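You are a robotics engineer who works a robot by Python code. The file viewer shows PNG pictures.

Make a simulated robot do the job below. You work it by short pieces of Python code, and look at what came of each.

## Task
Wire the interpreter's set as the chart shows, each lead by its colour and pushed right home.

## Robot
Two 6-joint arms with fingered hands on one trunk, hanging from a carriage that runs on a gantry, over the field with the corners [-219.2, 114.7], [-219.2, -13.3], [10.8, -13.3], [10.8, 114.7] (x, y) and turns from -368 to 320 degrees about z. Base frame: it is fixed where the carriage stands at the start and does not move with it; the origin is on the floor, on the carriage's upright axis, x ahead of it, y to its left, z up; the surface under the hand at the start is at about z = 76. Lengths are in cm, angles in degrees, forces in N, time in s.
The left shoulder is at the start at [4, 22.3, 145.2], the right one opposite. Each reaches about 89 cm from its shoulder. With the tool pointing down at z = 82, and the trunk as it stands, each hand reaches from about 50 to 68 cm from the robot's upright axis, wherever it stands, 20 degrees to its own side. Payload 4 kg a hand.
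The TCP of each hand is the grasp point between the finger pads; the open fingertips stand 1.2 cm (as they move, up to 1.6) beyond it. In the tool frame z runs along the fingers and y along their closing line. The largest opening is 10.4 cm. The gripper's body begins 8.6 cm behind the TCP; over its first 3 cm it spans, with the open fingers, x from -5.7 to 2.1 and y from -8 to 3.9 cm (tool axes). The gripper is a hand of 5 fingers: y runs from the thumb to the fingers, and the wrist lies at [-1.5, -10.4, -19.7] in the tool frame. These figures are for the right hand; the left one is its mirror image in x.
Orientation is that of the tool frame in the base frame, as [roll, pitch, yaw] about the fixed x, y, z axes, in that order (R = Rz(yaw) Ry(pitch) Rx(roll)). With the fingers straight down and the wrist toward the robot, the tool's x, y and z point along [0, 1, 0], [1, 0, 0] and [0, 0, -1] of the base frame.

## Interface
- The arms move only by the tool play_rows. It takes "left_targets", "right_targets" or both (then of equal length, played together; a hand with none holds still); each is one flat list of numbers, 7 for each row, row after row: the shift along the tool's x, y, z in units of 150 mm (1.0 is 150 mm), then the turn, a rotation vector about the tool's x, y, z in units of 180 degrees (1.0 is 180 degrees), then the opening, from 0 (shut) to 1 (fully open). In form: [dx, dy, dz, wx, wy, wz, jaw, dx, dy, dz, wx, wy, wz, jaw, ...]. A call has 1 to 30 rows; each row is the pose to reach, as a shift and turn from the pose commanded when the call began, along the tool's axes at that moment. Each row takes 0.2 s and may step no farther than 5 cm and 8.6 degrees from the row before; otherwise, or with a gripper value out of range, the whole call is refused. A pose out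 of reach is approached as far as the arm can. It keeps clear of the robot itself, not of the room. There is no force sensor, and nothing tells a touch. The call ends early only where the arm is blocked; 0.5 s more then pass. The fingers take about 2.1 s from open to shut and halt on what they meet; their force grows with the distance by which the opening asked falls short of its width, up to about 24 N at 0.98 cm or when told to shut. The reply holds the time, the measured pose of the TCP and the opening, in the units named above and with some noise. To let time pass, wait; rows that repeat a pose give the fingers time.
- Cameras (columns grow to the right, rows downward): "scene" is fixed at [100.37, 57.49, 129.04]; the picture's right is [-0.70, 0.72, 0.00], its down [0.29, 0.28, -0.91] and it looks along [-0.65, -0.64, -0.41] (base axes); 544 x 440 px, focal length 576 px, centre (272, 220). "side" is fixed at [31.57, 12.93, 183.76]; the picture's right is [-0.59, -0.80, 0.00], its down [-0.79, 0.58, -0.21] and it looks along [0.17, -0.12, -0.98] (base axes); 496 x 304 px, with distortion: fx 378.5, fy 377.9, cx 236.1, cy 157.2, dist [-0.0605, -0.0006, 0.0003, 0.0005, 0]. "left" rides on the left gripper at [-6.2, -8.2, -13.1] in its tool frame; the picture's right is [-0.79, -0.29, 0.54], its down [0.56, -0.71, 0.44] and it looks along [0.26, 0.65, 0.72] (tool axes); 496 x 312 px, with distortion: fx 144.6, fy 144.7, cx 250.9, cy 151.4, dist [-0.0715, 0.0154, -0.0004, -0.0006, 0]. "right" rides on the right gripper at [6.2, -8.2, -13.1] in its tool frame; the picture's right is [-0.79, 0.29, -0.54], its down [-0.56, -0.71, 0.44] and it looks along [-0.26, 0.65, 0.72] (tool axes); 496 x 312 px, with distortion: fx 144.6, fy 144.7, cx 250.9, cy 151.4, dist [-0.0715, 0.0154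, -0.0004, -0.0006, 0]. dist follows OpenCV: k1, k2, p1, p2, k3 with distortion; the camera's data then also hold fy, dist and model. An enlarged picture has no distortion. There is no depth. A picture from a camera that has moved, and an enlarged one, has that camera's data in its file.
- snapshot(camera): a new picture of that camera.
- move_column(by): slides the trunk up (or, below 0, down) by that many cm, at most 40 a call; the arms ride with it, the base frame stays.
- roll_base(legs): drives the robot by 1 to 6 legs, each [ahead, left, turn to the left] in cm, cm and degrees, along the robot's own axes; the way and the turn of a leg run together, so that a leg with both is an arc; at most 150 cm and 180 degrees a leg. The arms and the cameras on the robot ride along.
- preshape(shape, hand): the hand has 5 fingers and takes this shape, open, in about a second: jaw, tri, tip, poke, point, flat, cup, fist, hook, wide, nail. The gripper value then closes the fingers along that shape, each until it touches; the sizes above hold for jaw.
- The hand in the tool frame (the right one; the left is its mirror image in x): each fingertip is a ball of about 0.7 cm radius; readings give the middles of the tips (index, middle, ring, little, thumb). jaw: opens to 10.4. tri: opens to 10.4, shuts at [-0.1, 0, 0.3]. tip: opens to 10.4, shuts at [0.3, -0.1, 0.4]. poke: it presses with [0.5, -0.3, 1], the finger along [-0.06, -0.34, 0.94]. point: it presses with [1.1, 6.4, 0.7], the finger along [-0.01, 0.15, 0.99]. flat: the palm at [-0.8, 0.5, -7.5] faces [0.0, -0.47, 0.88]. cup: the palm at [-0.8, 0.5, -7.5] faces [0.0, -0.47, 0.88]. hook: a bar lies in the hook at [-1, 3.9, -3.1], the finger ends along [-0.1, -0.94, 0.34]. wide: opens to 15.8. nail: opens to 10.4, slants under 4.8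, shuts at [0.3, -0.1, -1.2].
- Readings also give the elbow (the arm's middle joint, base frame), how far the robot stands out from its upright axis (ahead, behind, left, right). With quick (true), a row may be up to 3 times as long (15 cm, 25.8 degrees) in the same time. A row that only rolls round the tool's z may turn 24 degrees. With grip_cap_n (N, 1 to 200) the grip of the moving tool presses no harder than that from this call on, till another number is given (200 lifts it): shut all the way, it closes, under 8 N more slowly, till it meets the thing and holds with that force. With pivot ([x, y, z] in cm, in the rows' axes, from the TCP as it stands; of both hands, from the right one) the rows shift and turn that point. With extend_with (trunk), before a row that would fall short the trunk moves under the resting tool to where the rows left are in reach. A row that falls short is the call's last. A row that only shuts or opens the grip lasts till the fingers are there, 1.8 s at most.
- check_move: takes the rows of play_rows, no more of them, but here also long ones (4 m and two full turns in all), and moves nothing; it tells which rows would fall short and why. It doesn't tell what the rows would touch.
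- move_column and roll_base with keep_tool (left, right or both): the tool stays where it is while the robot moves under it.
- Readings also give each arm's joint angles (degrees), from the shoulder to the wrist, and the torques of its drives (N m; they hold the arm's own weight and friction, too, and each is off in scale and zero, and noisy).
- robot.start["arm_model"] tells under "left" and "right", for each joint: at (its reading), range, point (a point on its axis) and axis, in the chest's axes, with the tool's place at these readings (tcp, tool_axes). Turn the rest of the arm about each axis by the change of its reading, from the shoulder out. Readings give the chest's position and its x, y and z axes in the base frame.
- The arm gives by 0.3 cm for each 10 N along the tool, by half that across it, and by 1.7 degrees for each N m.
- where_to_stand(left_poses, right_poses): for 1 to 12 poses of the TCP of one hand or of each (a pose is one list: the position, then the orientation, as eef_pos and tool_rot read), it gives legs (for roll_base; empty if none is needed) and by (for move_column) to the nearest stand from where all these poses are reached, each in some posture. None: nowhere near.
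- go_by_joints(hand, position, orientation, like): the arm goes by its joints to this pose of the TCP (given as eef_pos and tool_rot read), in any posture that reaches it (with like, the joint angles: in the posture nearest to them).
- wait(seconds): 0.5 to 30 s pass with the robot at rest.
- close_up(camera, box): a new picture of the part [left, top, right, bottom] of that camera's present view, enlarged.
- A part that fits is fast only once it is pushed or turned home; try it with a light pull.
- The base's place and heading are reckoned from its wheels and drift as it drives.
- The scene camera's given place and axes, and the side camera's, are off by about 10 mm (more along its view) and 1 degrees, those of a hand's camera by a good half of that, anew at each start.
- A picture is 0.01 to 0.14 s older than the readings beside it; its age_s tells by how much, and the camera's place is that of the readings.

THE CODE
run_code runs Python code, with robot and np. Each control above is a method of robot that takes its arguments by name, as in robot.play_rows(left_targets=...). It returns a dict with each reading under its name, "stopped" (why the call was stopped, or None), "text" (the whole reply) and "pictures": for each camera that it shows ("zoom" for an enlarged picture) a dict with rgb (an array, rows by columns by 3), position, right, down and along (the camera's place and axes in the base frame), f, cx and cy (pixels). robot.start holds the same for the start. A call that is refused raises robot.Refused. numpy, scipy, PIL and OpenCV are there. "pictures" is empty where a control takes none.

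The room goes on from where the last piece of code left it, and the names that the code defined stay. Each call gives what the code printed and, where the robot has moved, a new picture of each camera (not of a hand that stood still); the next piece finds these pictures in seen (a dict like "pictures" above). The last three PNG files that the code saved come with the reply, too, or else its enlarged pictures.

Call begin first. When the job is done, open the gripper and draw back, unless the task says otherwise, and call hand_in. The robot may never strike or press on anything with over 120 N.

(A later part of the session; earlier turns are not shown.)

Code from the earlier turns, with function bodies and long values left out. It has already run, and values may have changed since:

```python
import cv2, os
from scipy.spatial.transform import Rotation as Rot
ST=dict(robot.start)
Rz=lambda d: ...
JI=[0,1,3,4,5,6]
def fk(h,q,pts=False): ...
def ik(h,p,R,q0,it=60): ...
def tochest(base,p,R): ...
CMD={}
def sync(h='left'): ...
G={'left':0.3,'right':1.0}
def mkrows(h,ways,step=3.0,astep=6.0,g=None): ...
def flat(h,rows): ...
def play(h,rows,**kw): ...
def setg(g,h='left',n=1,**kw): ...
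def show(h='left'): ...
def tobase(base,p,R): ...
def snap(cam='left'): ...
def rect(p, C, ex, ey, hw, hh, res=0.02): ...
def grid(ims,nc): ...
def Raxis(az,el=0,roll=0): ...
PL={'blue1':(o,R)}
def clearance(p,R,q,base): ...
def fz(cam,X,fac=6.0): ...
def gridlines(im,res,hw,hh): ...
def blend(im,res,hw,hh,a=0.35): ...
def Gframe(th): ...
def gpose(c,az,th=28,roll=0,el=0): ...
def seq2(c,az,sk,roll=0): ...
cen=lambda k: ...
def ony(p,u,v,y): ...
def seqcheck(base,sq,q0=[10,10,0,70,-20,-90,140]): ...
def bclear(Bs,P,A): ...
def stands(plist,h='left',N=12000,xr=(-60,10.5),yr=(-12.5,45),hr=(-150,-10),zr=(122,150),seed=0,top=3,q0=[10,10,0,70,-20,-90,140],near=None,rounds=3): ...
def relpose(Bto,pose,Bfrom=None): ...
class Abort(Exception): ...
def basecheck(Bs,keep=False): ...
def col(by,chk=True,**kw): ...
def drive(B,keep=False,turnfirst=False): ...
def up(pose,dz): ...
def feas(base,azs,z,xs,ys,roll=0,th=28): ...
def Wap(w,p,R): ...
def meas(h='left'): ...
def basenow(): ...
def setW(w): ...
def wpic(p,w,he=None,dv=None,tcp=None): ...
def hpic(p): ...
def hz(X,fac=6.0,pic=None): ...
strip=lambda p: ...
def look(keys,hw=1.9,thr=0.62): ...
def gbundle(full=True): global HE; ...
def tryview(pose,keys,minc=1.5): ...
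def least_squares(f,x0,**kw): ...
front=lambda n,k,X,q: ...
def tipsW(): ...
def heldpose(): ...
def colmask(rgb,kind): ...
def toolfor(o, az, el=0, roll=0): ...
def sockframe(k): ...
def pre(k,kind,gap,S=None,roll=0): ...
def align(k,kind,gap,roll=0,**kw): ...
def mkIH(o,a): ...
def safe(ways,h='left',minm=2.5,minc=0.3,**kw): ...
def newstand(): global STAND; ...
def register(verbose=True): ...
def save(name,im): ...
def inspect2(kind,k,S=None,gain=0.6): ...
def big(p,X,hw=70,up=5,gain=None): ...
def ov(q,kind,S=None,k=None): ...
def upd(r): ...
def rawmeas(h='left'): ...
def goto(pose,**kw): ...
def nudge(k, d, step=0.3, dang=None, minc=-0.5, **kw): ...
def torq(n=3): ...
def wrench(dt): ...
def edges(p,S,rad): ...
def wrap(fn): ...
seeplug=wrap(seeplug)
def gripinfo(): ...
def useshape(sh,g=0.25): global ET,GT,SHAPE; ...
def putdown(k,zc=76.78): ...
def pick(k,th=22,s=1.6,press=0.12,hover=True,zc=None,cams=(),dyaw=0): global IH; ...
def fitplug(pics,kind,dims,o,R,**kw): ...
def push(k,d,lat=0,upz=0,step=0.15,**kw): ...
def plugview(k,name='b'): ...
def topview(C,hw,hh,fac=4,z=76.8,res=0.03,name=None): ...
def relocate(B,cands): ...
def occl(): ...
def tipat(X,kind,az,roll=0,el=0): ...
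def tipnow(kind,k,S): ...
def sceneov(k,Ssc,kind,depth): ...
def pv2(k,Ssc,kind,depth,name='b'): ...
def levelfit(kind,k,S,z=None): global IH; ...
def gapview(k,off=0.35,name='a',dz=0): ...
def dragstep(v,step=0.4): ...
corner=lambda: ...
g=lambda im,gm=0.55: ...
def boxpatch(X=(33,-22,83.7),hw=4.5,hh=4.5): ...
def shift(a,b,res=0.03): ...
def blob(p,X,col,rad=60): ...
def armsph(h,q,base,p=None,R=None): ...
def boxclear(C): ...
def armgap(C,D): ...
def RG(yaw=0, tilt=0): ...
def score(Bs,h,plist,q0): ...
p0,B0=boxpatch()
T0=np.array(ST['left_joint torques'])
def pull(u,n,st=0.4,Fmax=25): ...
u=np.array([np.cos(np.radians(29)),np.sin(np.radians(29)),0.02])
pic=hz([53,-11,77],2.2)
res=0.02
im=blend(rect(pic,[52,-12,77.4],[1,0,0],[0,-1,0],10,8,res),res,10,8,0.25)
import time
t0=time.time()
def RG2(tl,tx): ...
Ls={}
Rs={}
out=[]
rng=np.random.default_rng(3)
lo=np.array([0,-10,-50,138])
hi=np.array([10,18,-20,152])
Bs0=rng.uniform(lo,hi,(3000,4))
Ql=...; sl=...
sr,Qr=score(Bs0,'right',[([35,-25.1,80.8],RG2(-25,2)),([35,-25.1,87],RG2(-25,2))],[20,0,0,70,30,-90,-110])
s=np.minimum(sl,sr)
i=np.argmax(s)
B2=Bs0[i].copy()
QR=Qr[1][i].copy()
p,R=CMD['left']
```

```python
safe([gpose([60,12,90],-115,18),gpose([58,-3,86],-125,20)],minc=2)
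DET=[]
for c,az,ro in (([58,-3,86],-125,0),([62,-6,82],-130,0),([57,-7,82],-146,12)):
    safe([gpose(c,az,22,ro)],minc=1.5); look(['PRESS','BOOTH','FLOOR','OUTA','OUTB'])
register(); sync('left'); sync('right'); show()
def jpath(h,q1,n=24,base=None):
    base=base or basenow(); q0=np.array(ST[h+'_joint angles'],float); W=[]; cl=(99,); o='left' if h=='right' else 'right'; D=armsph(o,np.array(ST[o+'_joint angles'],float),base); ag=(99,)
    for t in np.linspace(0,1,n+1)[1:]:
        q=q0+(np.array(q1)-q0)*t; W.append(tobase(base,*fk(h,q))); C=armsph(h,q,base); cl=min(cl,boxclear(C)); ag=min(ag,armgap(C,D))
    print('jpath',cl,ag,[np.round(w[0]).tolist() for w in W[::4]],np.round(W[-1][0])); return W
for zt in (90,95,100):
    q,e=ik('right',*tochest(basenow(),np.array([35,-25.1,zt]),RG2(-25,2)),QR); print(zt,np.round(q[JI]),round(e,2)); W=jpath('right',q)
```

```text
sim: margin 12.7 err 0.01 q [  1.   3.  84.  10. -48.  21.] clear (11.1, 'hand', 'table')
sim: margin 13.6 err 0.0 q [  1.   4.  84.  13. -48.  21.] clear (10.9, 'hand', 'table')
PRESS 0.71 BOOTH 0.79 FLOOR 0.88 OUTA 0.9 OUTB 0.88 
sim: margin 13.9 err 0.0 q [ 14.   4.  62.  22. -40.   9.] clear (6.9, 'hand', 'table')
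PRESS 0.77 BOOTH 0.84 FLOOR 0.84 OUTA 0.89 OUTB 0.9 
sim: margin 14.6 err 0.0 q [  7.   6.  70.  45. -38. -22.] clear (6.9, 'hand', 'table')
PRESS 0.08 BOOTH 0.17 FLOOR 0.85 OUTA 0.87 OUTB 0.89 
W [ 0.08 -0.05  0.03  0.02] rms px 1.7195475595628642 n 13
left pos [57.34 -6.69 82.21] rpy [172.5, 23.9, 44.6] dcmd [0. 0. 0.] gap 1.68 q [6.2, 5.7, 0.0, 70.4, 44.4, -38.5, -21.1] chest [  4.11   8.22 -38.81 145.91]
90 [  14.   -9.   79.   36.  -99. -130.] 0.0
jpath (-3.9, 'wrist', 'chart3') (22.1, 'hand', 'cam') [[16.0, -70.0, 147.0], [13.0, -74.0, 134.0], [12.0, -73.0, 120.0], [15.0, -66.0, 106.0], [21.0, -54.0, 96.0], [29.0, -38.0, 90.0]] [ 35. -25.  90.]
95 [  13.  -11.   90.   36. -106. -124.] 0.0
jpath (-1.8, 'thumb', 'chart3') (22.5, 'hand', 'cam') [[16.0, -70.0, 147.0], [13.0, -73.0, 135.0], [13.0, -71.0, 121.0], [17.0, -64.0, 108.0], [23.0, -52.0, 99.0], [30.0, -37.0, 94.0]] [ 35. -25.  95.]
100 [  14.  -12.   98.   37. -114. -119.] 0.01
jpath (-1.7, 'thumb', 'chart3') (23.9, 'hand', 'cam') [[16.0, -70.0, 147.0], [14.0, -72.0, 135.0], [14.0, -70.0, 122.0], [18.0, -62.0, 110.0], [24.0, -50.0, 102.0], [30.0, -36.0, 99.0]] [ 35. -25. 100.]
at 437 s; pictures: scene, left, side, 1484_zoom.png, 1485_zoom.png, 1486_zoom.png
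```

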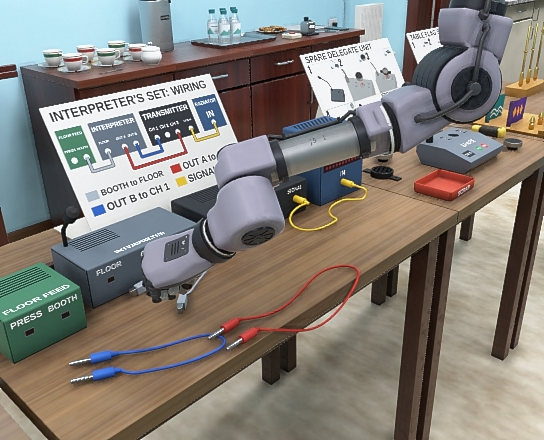

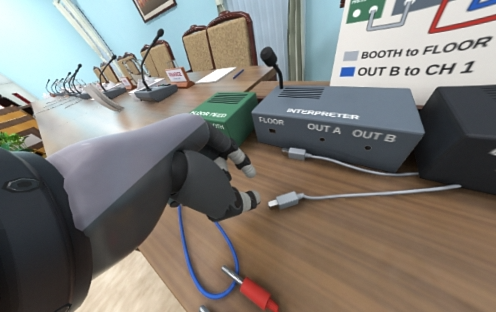

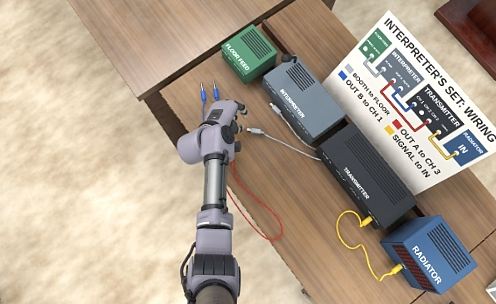

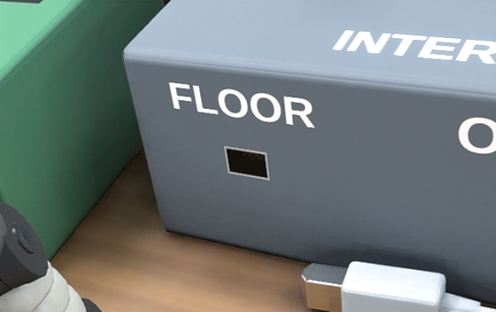

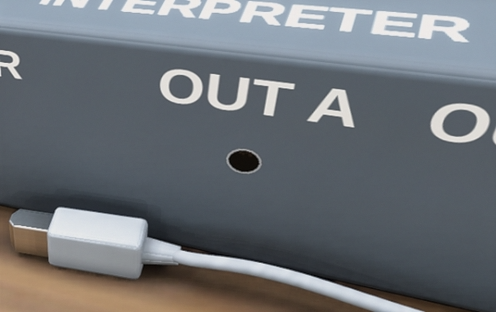

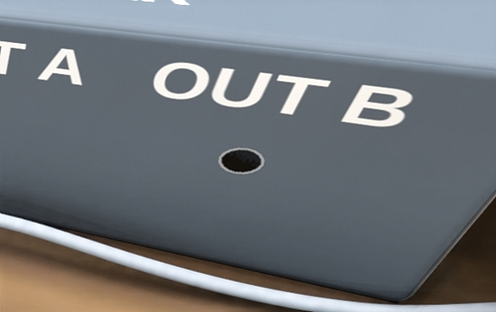

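```python
def jroute(h,qs,n=14,base=None,verbose=True):
    base=base or basenow(); q0=np.array(ST[h+'_joint angles'],float); W=[]; cl=(99,); o='left' if h=='right' else 'right'; D=armsph(o,np.array(ST[o+'_joint angles'],float),base); ag=(99,)
    for q1 in qs:
        for t in np.linspace(0,1,n+1)[1:]:
            q=q0+(np.array(q1)-q0)*t; W.append(tobase(base,*fk(h,q))); C=armsph(h,q,base); cl=min(cl,boxclear(C)); ag=min(ag,armgap(C,D))
        q0=np.array(q1,float)
    if verbose: print('route',cl,ag,[np.round(w[0]).tolist() for w in W[::4]],np.round(W[-1][0]))
    return W,cl,ag
qT,e=ik('right',*tochest(basenow(),np.array([35,-24,91]),RG2(-25,2)),QR); print(qT)
for v in ([40,5,0,105,36,-90,-110],[50,0,0,95,36,-95,-115],[35,0,0,110,36,-80,-110]):
    v2=np.array(v,float); v2[1]=-6
    W,cl,ag=jroute('right',[v,v2,qT],n=8)
```

```text
[  12.43  -11.08    0.     82.95   34.73 -100.38 -128.9 ]
route (4.4, 'cam', 'chart3') (21.1, 'hand', 'cam') [[16.0, -71.0, 146.0], [25.0, -68.0, 132.0], [44.0, -51.0, 131.0], [47.0, -47.0, 131.0], [49.0, -42.0, 126.0], [43.0, -34.0, 104.0]] [ 35. -24.  91.]
route (3.7, 'cam', 'chart3') (21.1, 'hand', 'cam') [[15.0, -72.0, 147.0], [27.0, -70.0, 132.0], [49.0, -49.0, 135.0], [50.0, -47.0, 135.0], [51.0, -44.0, 129.0], [44.0, -34.0, 105.0]] [ 35. -24.  91.]
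route (4.5, 'cam', 'chart3') (21.1, 'hand', 'cam') [[17.0, -70.0, 146.0], [28.0, -65.0, 132.0], [46.0, -48.0, 133.0], [48.0, -45.0, 133.0], [49.0, -43.0, 127.0], [43.0, -34.0, 104.0]] [ 35. -24.  91.]
at 437 s; pictures: none, as the robot has not moved
```

```python
def rgo(ways,step=3.5,astep=7,h='right',**kw):
    rows=mkrows(h,ways,step,astep)
    while rows:
        ch,rows=rows[:20],rows[20:]
        t=robot.check_move(**{h+'_targets':flat(h,ch)})['text']
        if not t.startswith('every row is in reach'): print(t); raise Abort('check_move')
        if not play(h,ch,**kw): raise Abort('short')
    print(h,meas(h)[0],ST[h+'_joint angles'])
v=[35,0,0,110,36,-80,-110]; v2=[35,-5,0,110,36,-80,-110]
qT,e=ik('right',*tochest(basenow(),np.array([36,-24.5,89]),RG2(-25,2)),QR)
W,cl,ag=jroute('right',[v,v2,qT],n=12)
sync('right'); rgo(W[:12]); rgo([W[23]])
upd(robot.preshape(shape='wide',hand='right')); G['right']=1.0; sync('right'); print(ST['right_fingertips'],ST['right_finger_gap'])
setg(0.88,h='right',n=2); print(ST['right_fingertips'],ST['right_finger_gap'])
rgo(W[24:32])
```

```text
route (2.9, 'cam', 'chart3') (21.1, 'hand', 'cam') [[17.0, -70.0, 147.0], [20.0, -70.0, 137.0], [34.0, -61.0, 130.0], [46.0, -48.0, 133.0], [47.0, -47.0, 133.0], [48.0, -45.0, 133.0], [48.0, -44.0, 129.0], [47.0, -40.0, 112.0], [42.0, -32.0, 98.0]] [ 36. -24.  89.]
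right [ 45.9  -48.15 132.45] [34.9, 0.1, 0.0, 110.0, 35.9, -80.2, -110.0]
right [ 48.21 -44.58 132.99] [35.0, -4.9, 0.0, 109.8, 36.1, -79.9, -110.1]
[[1.44, 8.47, -1.72], [-1.04, 8.31, -1.38], [-3.38, 8.24, -1.56], [-5.89, 7.42, -3.48], [-0.03, -8.48, -1.29]] 15.37
[[1.32, 7.62, -0.93], [-0.98, 7.68, -0.78], [-3.31, 7.57, -1.08], [-5.83, 7.1, -3.13], [0.01, -7.49, -0.89]] 13.98
right [ 43.53 -34.22 101.21] [21.7, -8.3, 0.0, 86.9, 35.7, -90.7, -124.5]
at 448 s; pictures: scene, right, side
```

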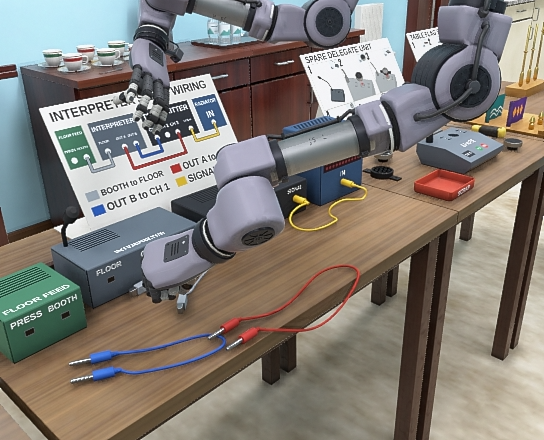

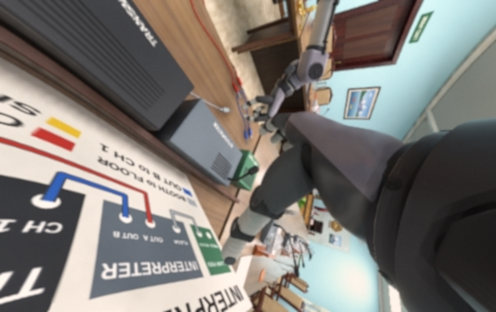

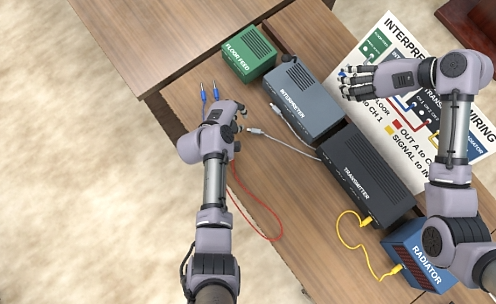

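```python
def tipsR():
    p,R=meas('right'); return p+np.array(ST['right_fingertips'])@R.T
Rg=RG2(-25,2)
rgo([(np.array([39.5,-27.5,94]),W[34][1]),(np.array([35.8,-25.0,86.5]),Rg)],step=2.5,astep=5)
print(tipsR())
q,e=ik('right',*tochest(basenow(),np.array([35.8,-25.0,81]),Rg),ST['right_joint angles']); print(q, sorted([(round(float((c_[1]+37.55)*0.866+(c_[2]-83.95)*0.5-r_),1),n) for c_,r_,n in armsph('right',q,basenow())])[:4])
X=np.array([36,-25,85]); save('a',grid([fz('side',X,3)['rgb'],fz('scene',X,3)['rgb']],2))
```

```text
right [ 35.7  -25.02  86.46] [16.8, -9.0, 0.0, 68.6, 36.1, -92.1, -134.6]
[[ 34.19 -17.42  86.85]
 [ 36.25 -17.38  87.84]
 [ 38.24 -17.53  89.08]
 [ 39.67 -18.1   91.99]
 [ 35.3  -32.8   87.04]]
[  22.02   -7.79    0.     50.03   38.22  -81.35 -142.66] [(4.0, 'cam'), (4.3, 'wrist'), (5.5, 'cam'), (6.3, 'wrist')]
at 450 s; pictures: scene, right, side, a.png
```

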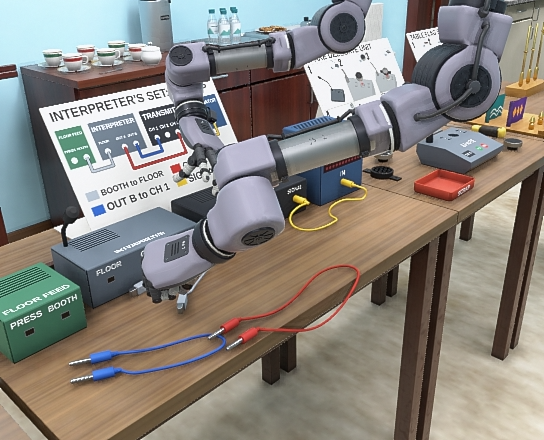

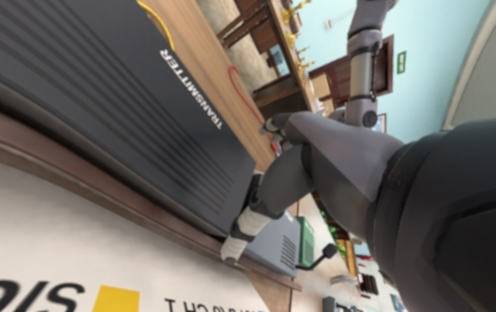

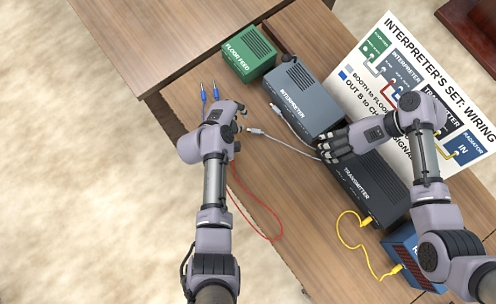

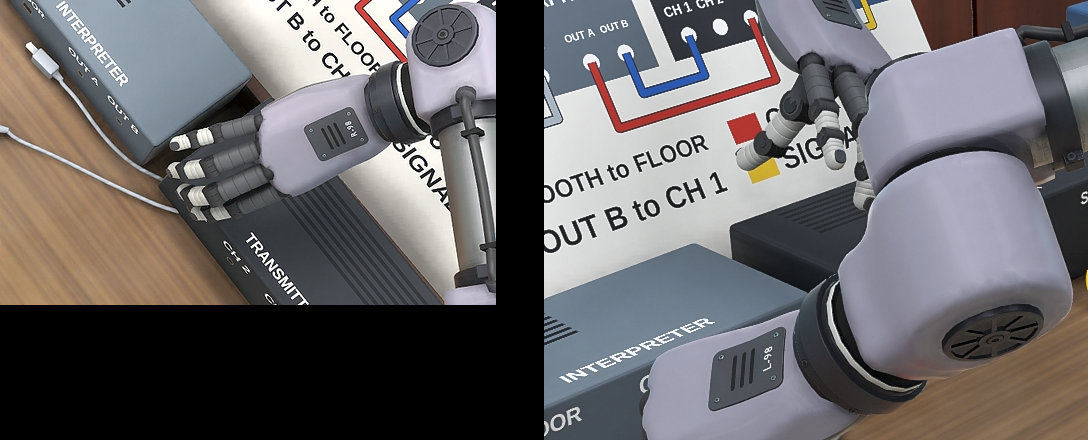

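```python
Rg=RG2(-21,2)
rgo([(np.array([35.6,-24.9,85]),Rg)],step=1.5,astep=4)
rgo([(np.array([35.6,-24.9,81.6]),Rg)],step=0.8,astep=4); print(tipsR())
TR0=np.array(ST['right_joint torques'])
XC=np.array([37.5,-19.0,77.0]); c0=hz(XC,6)
setg(0.0,h='right',n=4,grip_cap_n=30); print(ST['right_finger_gap'],tipsR(),meas('right')[0])
c1=hz(XC,6)
X=np.array([36,-24,82]); save('a',grid([fz('side',X,3)['rgb'],snap('right')['rgb'],g(c0['rgb'],0.7),g(c1['rgb'],0.7)],2))
```

```text
right [ 35.61 -24.89  84.99] [19.1, -9.5, 0.0, 62.7, 34.0, -90.8, -133.9]
right [ 35.66 -25.19  81.85] [21.8, -9.2, 0.0, 52.9, 33.3, -84.0, -137.8]
[[ 34.24 -17.57  82.18]
 [ 36.35 -17.53  83.02]
 [ 38.42 -17.67  84.14]
 [ 40.04 -18.18  86.95]
 [ 35.44 -33.2   82.88]]
12.9 [[ 34.43 -18.42  81.87]
 [ 36.71 -18.77  82.29]
 [ 38.67 -18.81  83.3 ]
 [ 40.12 -19.4   85.82]
 [ 35.75 -32.42  82.4 ]] [ 35.67 -25.08  81.9 ]
at 455 s; pictures: scene, right, side, a.png
```

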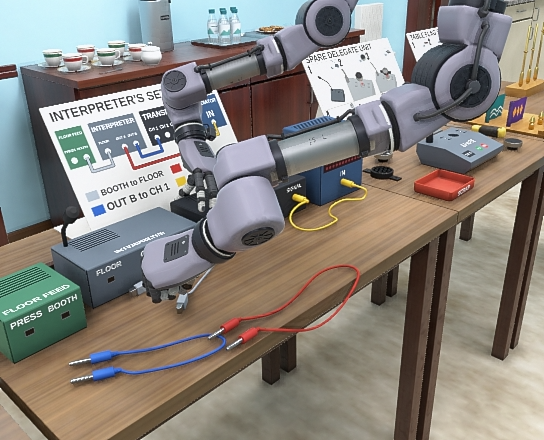

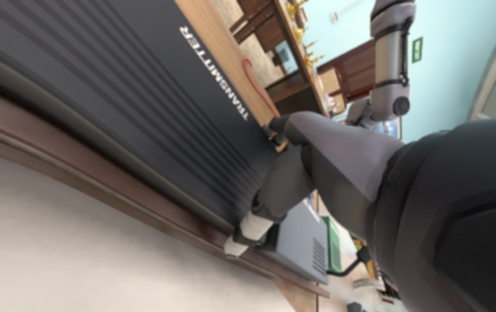

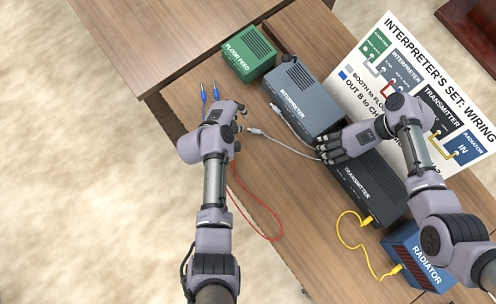

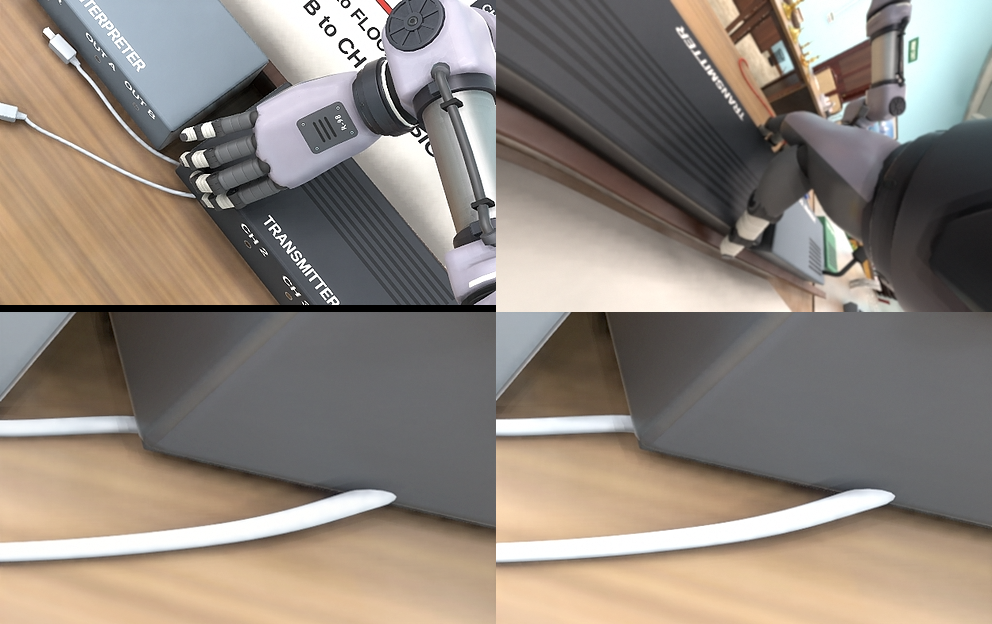

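```python
sync('right'); PR0=(CMD['right'][0].copy(),CMD['right'][1].copy()); piv=np.array([35,-31.0,79.0])
def tiltpose(a,dz=0,dy=0):
    D=Rot.from_euler('x',a,degrees=True).as_matrix(); return (piv+D@(PR0[0]-piv)+[0,dy,dz],D@PR0[1])
ims=[g(c1['rgb'],0.7)]
for a in (1.5,3,4.5):
    rgo([tiltpose(a)],step=0.15,astep=0.6); print(a,'lag',meas('right')[0]-CMD['right'][0],ST['right_finger_gap'],tipsR()[[0,1,4]].ravel(),np.array(ST['right_joint torques'])-TR0)
    ims.append(g(hz(XC,6)['rgb'],0.7))
save('a',grid(ims,2))
```

```text
right [ 35.68 -25.07  81.95] [22.4, -8.9, 0.0, 52.3, 34.5, -85.0, -137.6]
1.5 lag [ 0.01  0.09 -0.1 ] 12.84 [ 34.41 -18.42  82.01  36.7  -18.77  82.42  35.78 -32.42  82.35] [ 2.13  0.46  0.12  1.2  -0.03  0.46 -0.03]
right [ 35.71 -25.07  82.  ] [22.9, -8.5, 0.0, 51.6, 35.4, -85.1, -137.8]
3 lag [ 0.04  0.17 -0.21] 12.78 [ 34.43 -18.42  82.14  36.72 -18.77  82.56  35.82 -32.42  82.31] [4.23 2.04 0.08 1.69 0.31 0.32 0.04]
right [ 35.73 -25.14  82.21] [23.9, -8.1, 0.0, 50.1, 36.6, -85.6, -137.8]
4.5 lag [ 0.06  0.19 -0.15] 12.8 [ 34.66 -18.69  82.55  36.7  -18.88  82.79  35.79 -32.51  82.32] [4.46 1.61 0.03 2.45 0.43 0.61 0.2 ]
at 458 s; pictures: scene, side, a.png
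```

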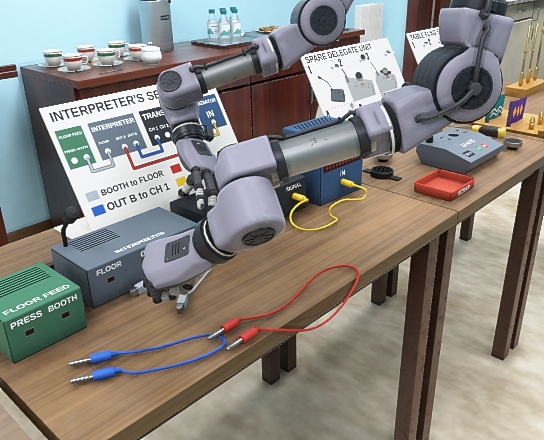

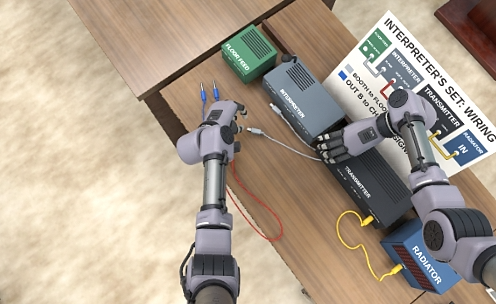

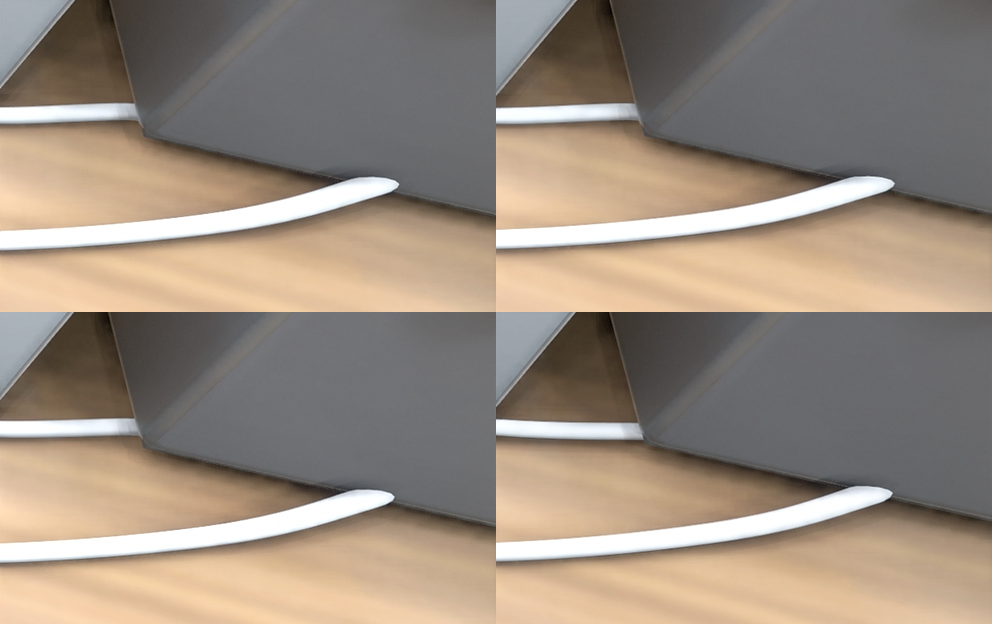

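```python
ims=[ims[-1]]
for a in (6,7.5,9):
    rgo([tiltpose(a,0,0.05)],step=0.15,astep=0.6); print(a,'lag',meas('right')[0]-CMD['right'][0],ST['right_finger_gap'],tipsR()[[0,1,4]].ravel(),np.array(ST['right_joint torques'])-TR0)
    ims.append(g(hz(XC,6)['rgb'],0.7))
save('a',grid(ims,2))
save('b',grid([fz('side',[38,-20,79],4)['rgb'],snap('right')['rgb']],2))
```

```text
right [ 35.74 -25.13  82.26] [24.6, -7.7, 0.0, 48.8, 37.8, -85.9, -138.1]
6 lag [ 0.07  0.24 -0.24] 12.61 [ 34.59 -18.66  82.56  36.7  -18.95  82.94  35.79 -32.31  82.19] [5.43 3.41 0.   2.34 0.35 0.47 0.17]
right [ 35.61 -25.17  82.27] [26.0, -7.1, 0.0, 46.4, 39.7, -86.2, -138.8]
7.5 lag [-0.06  0.29 -0.38] 12.25 [ 34.43 -18.72  82.76  36.64 -18.94  83.01  35.73 -32.03  81.85] [6.15 4.8  0.08 2.2  0.02 0.91 0.15]
right [ 35.72 -25.38  82.36] [27.1, -6.4, 0.0, 44.4, 41.6, -86.2, -139.2]
9 lag [ 0.05  0.18 -0.43] 11.61 [ 34.54 -18.83  83.07  36.76 -19.07  83.41  35.93 -32.06  81.72] [ 7.04  4.51  0.08  2.95 -0.06  1.7  -0.15]
at 461 s; pictures: scene, right, side, a.png, b.png
```

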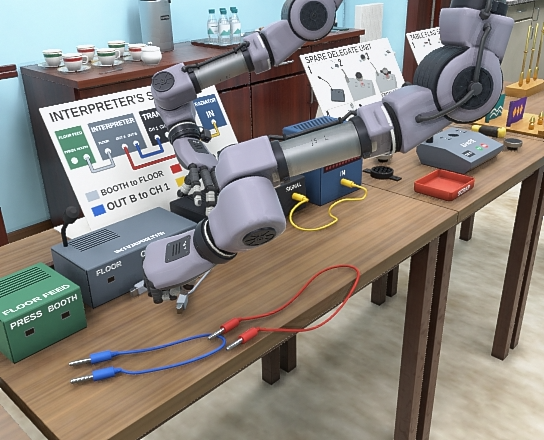

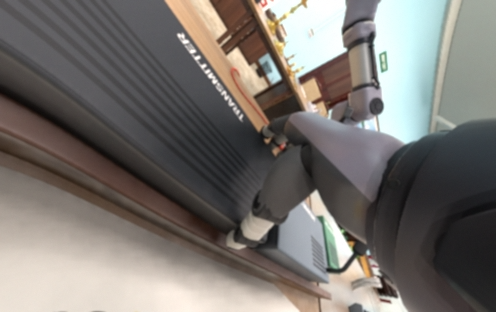

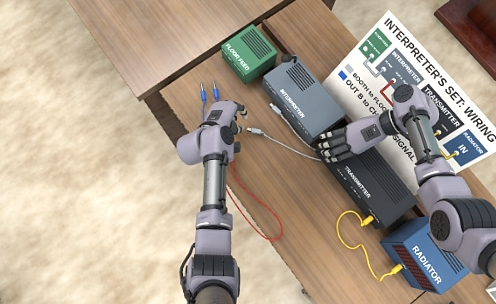

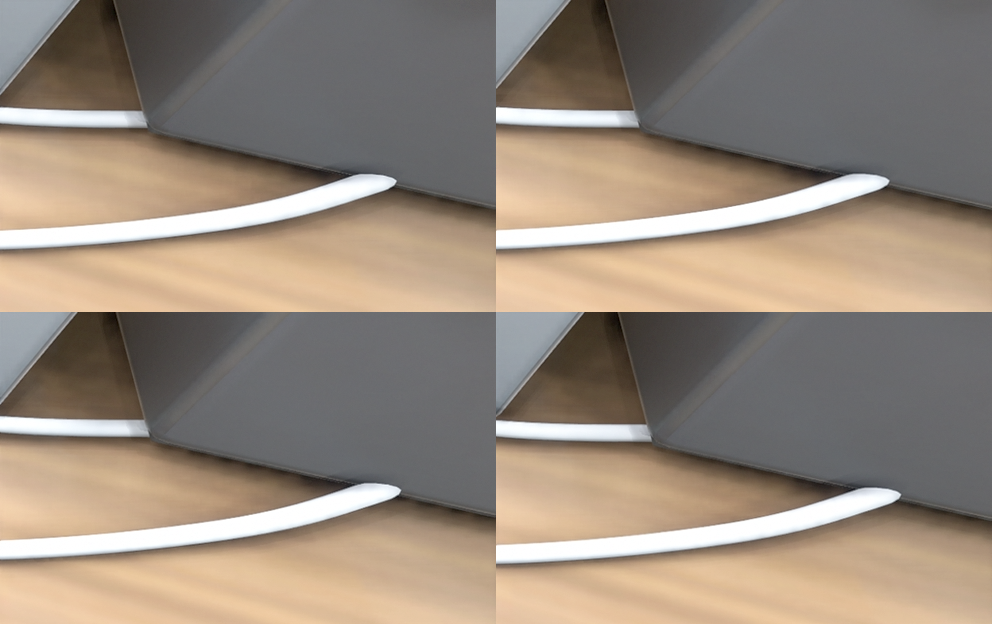

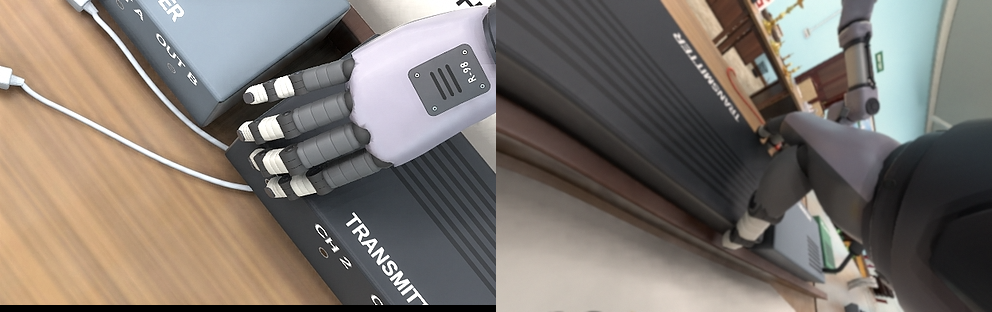

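```python
goto(gpose([57,-7.5,81],-146,22,8),minc=1.5)
pic=hz([53,-11,77],2.2)
res=0.02; im=blend(rect(pic,[52,-12,77.4],[1,0,0],[0,-1,0],10,8,res),res,10,8,0.25); save('a',im)
PL['grey2']=(np.array([54.85,-8.1,76.96]),Raxis(42))
ims=seeplug('grey2',['side'],offs=3.,sp=(.5,.5,.03),sr=(1,1,8)); save('b',grid(ims,2))
```

```text
sim: margin 14.4 err 0.0 q [  9.   4.  66.  40. -40. -19.] clear (6.1, 'hand', 'table')
fit score 99 [88, 47] | grey2 [54.97 -8.36 76.95] (40.2, -0.0) moved [ 0.12 -0.26 -0.01]
at 462 s; pictures: scene, left, side, a.png, b.png
```

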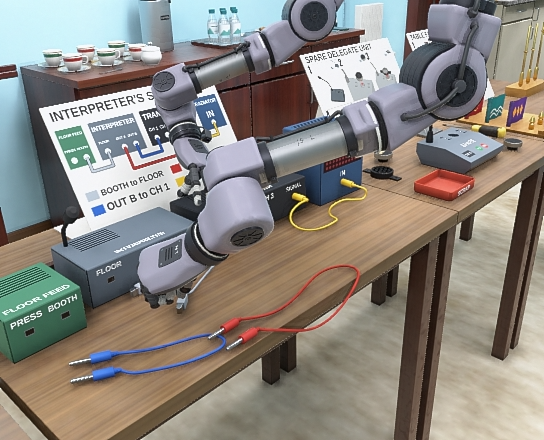

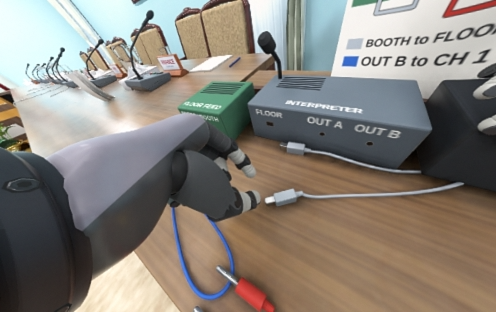

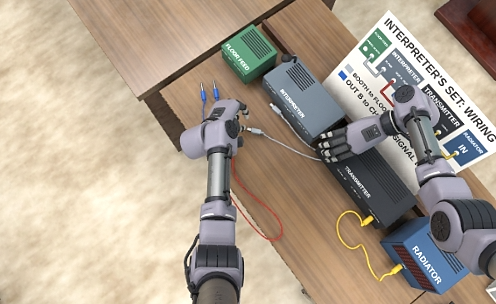

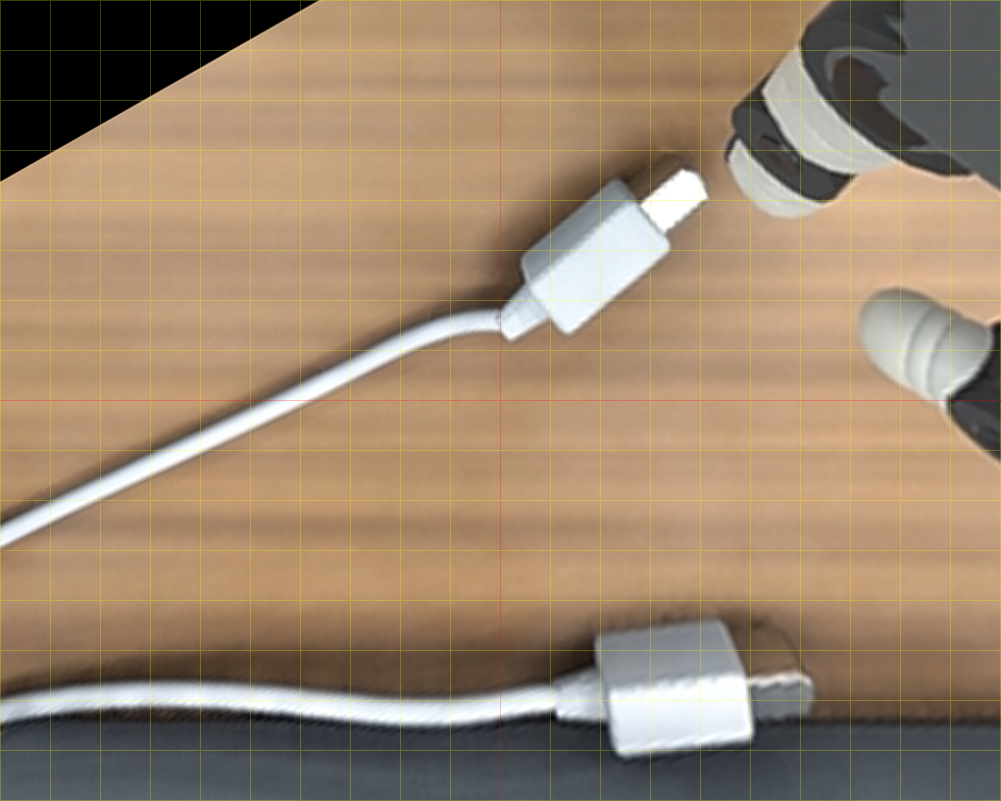

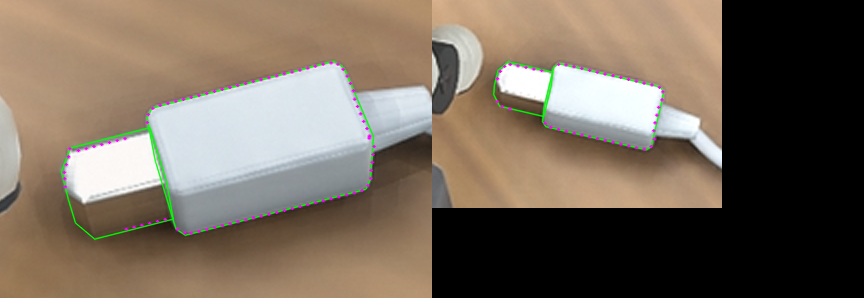

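```python
k='grey2'; c=PL[k][0]-3.3*PL[k][1][:,0]; c[2]=77.08; az=-180+36
setg(0.14,n=2,grip_cap_n=200)
goto(gpose(c+[0,0,2.2],az,18,5),minc=1.0)
safe([gpose(c,az,18,5)],step=0.5,minc=1.0); snap(); print(tipsW(), meas()[0]-CMD['left'][0])
setg(0.0,n=3,grip_cap_n=5); snap(); td=np.linalg.norm(np.diff(tipsW(),axis=0)); print(ST['left_finger_gap'],tipsW(),td)
print('right',ST['right_finger_gap'],tipsR()[[0,1,4]].ravel())
def boxpatch(X=(23,-21.5,84),hw=4.5,hh=3.5):
    p=fz('side',[35,-19,80],3); return p,cv2.cvtColor(rect(p,X,[1,0,0],[0,-1,0],hw,hh,0.03),cv2.COLOR_RGB2GRAY).astype(np.float32)
p0,B0=boxpatch(); ims=[p0['rgb']]
if 1.6<td<2.0:
    setg(0.0,n=2,grip_cap_n=8); snap(); T0=np.array(ST['left_joint torques']); P00=meas()[0]
    u=np.array([np.cos(np.radians(31)),np.sin(np.radians(31)),0.01])
    ps=pull(u,6,Fmax=24); ims.append(ps['rgb'])
c1=tipsW().mean(0); ims+=[hz(c1,4)['rgb'],g(hz(XC,6)['rgb'],0.7)]
save('a',grid(ims,2))
```

```text
sim: margin 5.5 err 0.0 q [  7.  -4.  66.  21. -36.  -9.] clear (4.8, 'hand', 'table')
sim: margin 5.5 err 0.0 q [  7.  -4.  66.  21. -36.  -9.] clear (4.8, 'hand', 'table')
sim: margin 5.9 err 0.0 q [  9.  -4.  59.  24. -31. -12.] clear (2.6, 'hand', 'table')
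[[ 53.18 -11.43  77.14]
 [ 51.52  -9.05  76.86]] [ 0.01  0.14 -0.08]
0.53 [[ 52.85 -11.04  77.04]
 [ 51.86  -9.42  76.98]] 1.8987627550592001
right 11.62 [ 34.45 -18.78  83.15  36.68 -19.01  83.48  35.91 -31.91  81.59]
went 0.23 lag -0.15 F [ 4.63  2.56 -1.12] tips [-0.62, 0.46, 0.19] [0.02, -0.97, 0.31] 1.57 box [0. 0.]
went 0.38 lag -0.4 F [ 9.88  3.95 -3.44] tips [-0.62, 0.46, 0.19] [-0.11, -1.13, 0.29] 1.67 box [0. 0.]
went 0.52 lag -0.66 F [14.11  7.06 -4.61] tips [-0.62, 0.46, 0.19] [-0.11, -1.13, 0.29] 1.67 box [0.03 0.  ]
went 0.67 lag -0.91 F [15.55 11.56 -3.61] tips [-0.62, 0.46, 0.19] [-0.2, -1.15, 0.32] 1.67 box [0.03 0.03]
SHORT 1.28 0.8 clock: 471.9
left_eef_pos: [53.31, -9.77, 77.3]
left_tool_rot: [179.3, 19.5, 49.6]
left_finger_gap: 0.33
left_shape: tip
left_fingertips: [[-0.59, 0.42, 0.34], [1.0, -0.21, -5.88], [2.72, -0.34, -6.51], [4.3, -0.7, -7.09], [-0.31, -1.22, 0.34]]
left_joint angles: [10.1, -2.6, 0.0, 57.9, 26.8, -32.1, -13.5]
left_joint torques: [13.46, 18.21, 0.04, 6.33, -4.82, 2.61, -0.6]
left_elbow: [27.35, 16.32,
went 0.88 lag 0.18 F [20.03 13.71 -4.65] tips [-0.59, 0.42, 0.34] [-0.31, -1.22, 0.34] 1.66 box [0.03 0.03]
at 472 s; pictures: scene, left, side, a.png
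```

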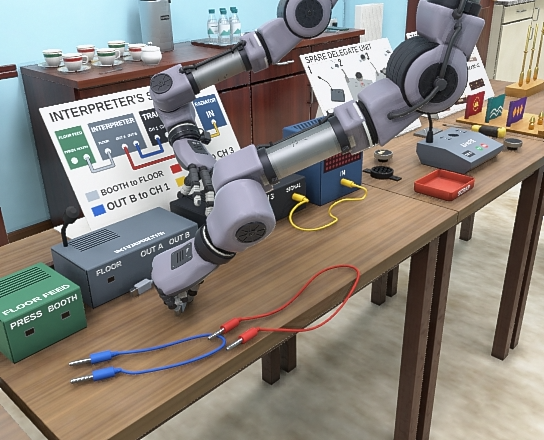

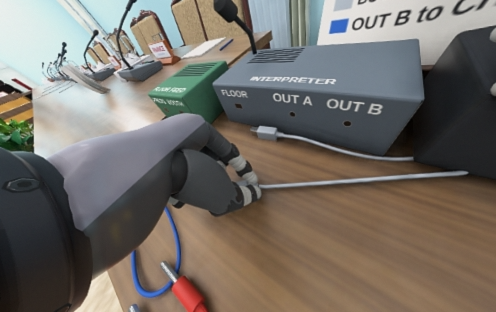

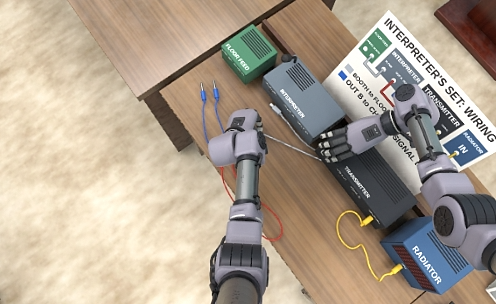

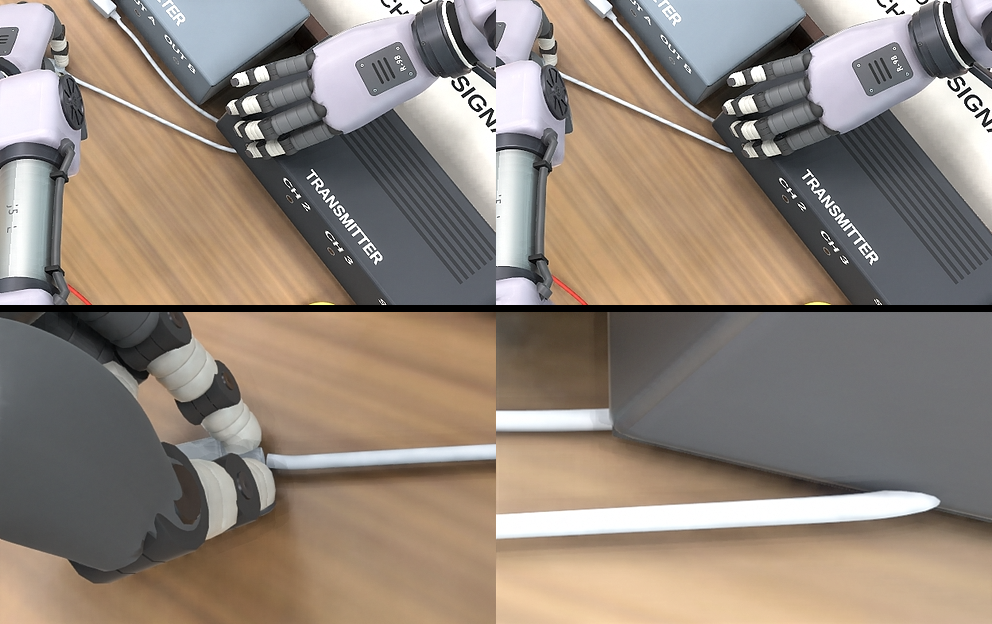

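```python
p,R=CMD['left']; play('left',[(p-u*0.25*j,R,0.0) for j in (1,2)]); snap()
FL=lambda:wrench(np.array(ST['left_joint torques'])-T0)[0]
def wrenchR(dt):
    q=np.array(ST['right_joint angles'],float); pp,RR,P,A=fk('right',q,True); J=np.vstack([np.cross(A,pp-P).T/100,A.T]); Rb=Rz(basenow()[2])
    w=np.linalg.lstsq(np.vstack([J.T,np.c_[np.zeros((3,3)),np.eye(3)*0.5]]),np.r_[np.array(dt)[JI],0,0,0],rcond=None)[0]; return Rb@w[:3],Rb@w[3:]
print('left F',FL(),'right',wrenchR(np.array(ST['right_joint torques'])-TR0))
PR1=(CMD['right'][0].copy(),CMD['right'][1].copy()); piv1=np.array([35,-18.9,83.2])
def tp1(a,dz=0,dy=0):
    D=Rot.from_euler('x',a,degrees=True).as_matrix(); return (piv1+D@(PR1[0]-piv1)+[0,dy,dz],D@PR1[1])
ims=[g(hz(XC,6)['rgb'],0.7)]
for a in (-1.5,-3,-4.5):
    rgo([tp1(a)],step=0.15,astep=0.6); snap(); print(a,'lag',meas('right')[0]-CMD['right'][0],ST['right_finger_gap'],tipsR()[[0,1,4]].ravel(),'R',wrenchR(np.array(ST['right_joint torques'])-TR0)[0],'L',FL())
    ims.append(g(hz(XC,6)['rgb'],0.7))
save('a',grid(ims,2))
```

```text
left F [15.5   8.64 -4.56] right (array([ -3.11, -10.91,  11.01]), array([ 0.58,  0.15, -0.01]))
right [ 35.7  -25.29  82.31] [27.7, -6.4, 0.0, 42.8, 42.3, -85.8, -140.0]
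-1.5 lag [ 0.03  0.28 -0.65] 11.67 [ 34.49 -18.73  83.05  36.73 -18.97  83.36  35.83 -31.78  81.63] R [-4.09 -8.86 15.05] L [15.91  8.73 -5.11]
right [ 35.61 -25.3   82.39] [26.5, -6.8, 0.0, 45.5, 41.0, -86.3, -139.0]
-3 lag [-0.06  0.27 -0.75] 11.53 [ 34.39 -18.81  82.95  36.75 -18.98  83.34  35.78 -31.93  81.79] R [-6.63 -6.26 20.17] L [15.95  8.64 -4.13]
right [ 35.76 -25.36  82.54] [25.2, -7.2, 0.0, 48.1, 39.8, -86.5, -137.9]
-4.5 lag [ 0.09  0.21 -0.77] 11.42 [ 34.56 -18.86  82.99  36.92 -19.02  83.37  35.9  -32.    82.05] R [-7.13 -7.38 20.95] L [16.17  7.58 -5.85]
at 475 s; pictures: scene, side, a.png
```

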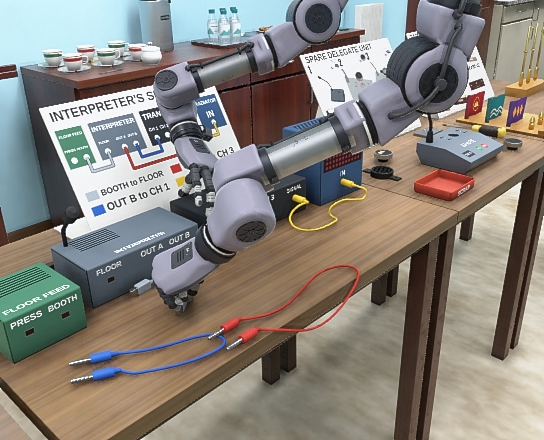

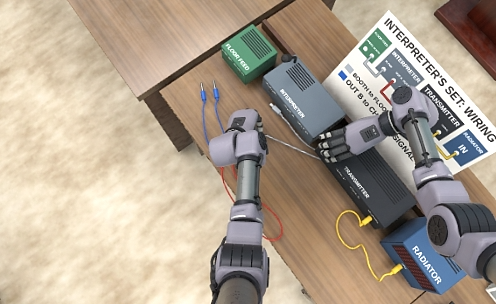

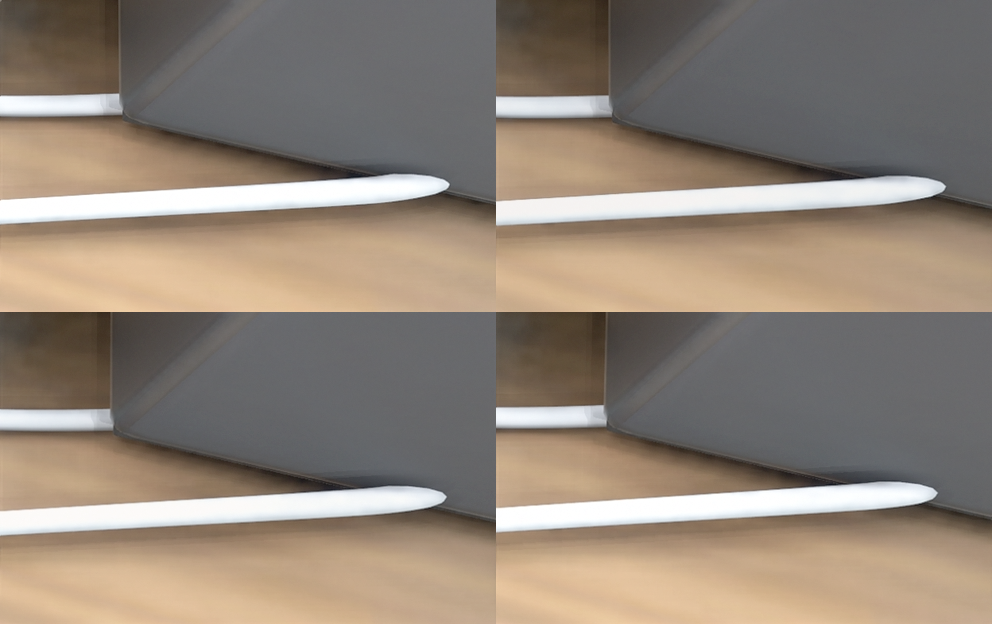

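```python
ims=[ims[-1]]
for dz in (0.25,0.5,0.75):
    rgo([tp1(-4.5,dz)],step=0.13,astep=0.6); snap(); print(dz,'lag',meas('right')[0]-CMD['right'][0],ST['right_finger_gap'],tipsR()[[0,1,4]].ravel(),'R',wrenchR(np.array(ST['right_joint torques'])-TR0)[0],'L',FL())
    ims.append(g(hz(XC,6)['rgb'],0.7))
    if ST['right_finger_gap']<10.9: break
save('a',grid(ims,2))
```

```text
right [ 35.87 -25.13  82.7 ] [24.7, -7.4, 0.0, 49.4, 39.2, -86.6, -137.3]
0.25 lag [ 0.2   0.44 -0.86] 11.42 [ 34.74 -18.56  83.15  36.96 -18.75  83.49  36.07 -31.67  82.28] R [-10.97  -4.86  26.46] L [16.07  7.95 -5.4 ]
right [ 35.81 -25.27  82.95] [24.1, -7.5, 0.0, 50.8, 39.0, -87.0, -136.5]
0.5 lag [ 0.14  0.3  -0.86] 11.47 [ 34.7  -18.69  83.38  36.88 -18.9   83.8   35.86 -31.56  82.47] R [-10.6   -6.71  25.77] L [12.47  7.78 -2.44]
right [ 35.76 -25.22  83.14] [23.9, -7.5, 0.0, 51.5, 39.0, -87.5, -136.2]
0.75 lag [ 0.09  0.35 -0.92] 11.44 [ 34.68 -18.42  83.63  36.84 -18.85  84.    35.8  -31.51  82.65] R [-10.3   -6.35  26.19] L [13.29  5.94 -4.8 ]
at 478 s; pictures: scene, right, side, a.png
```

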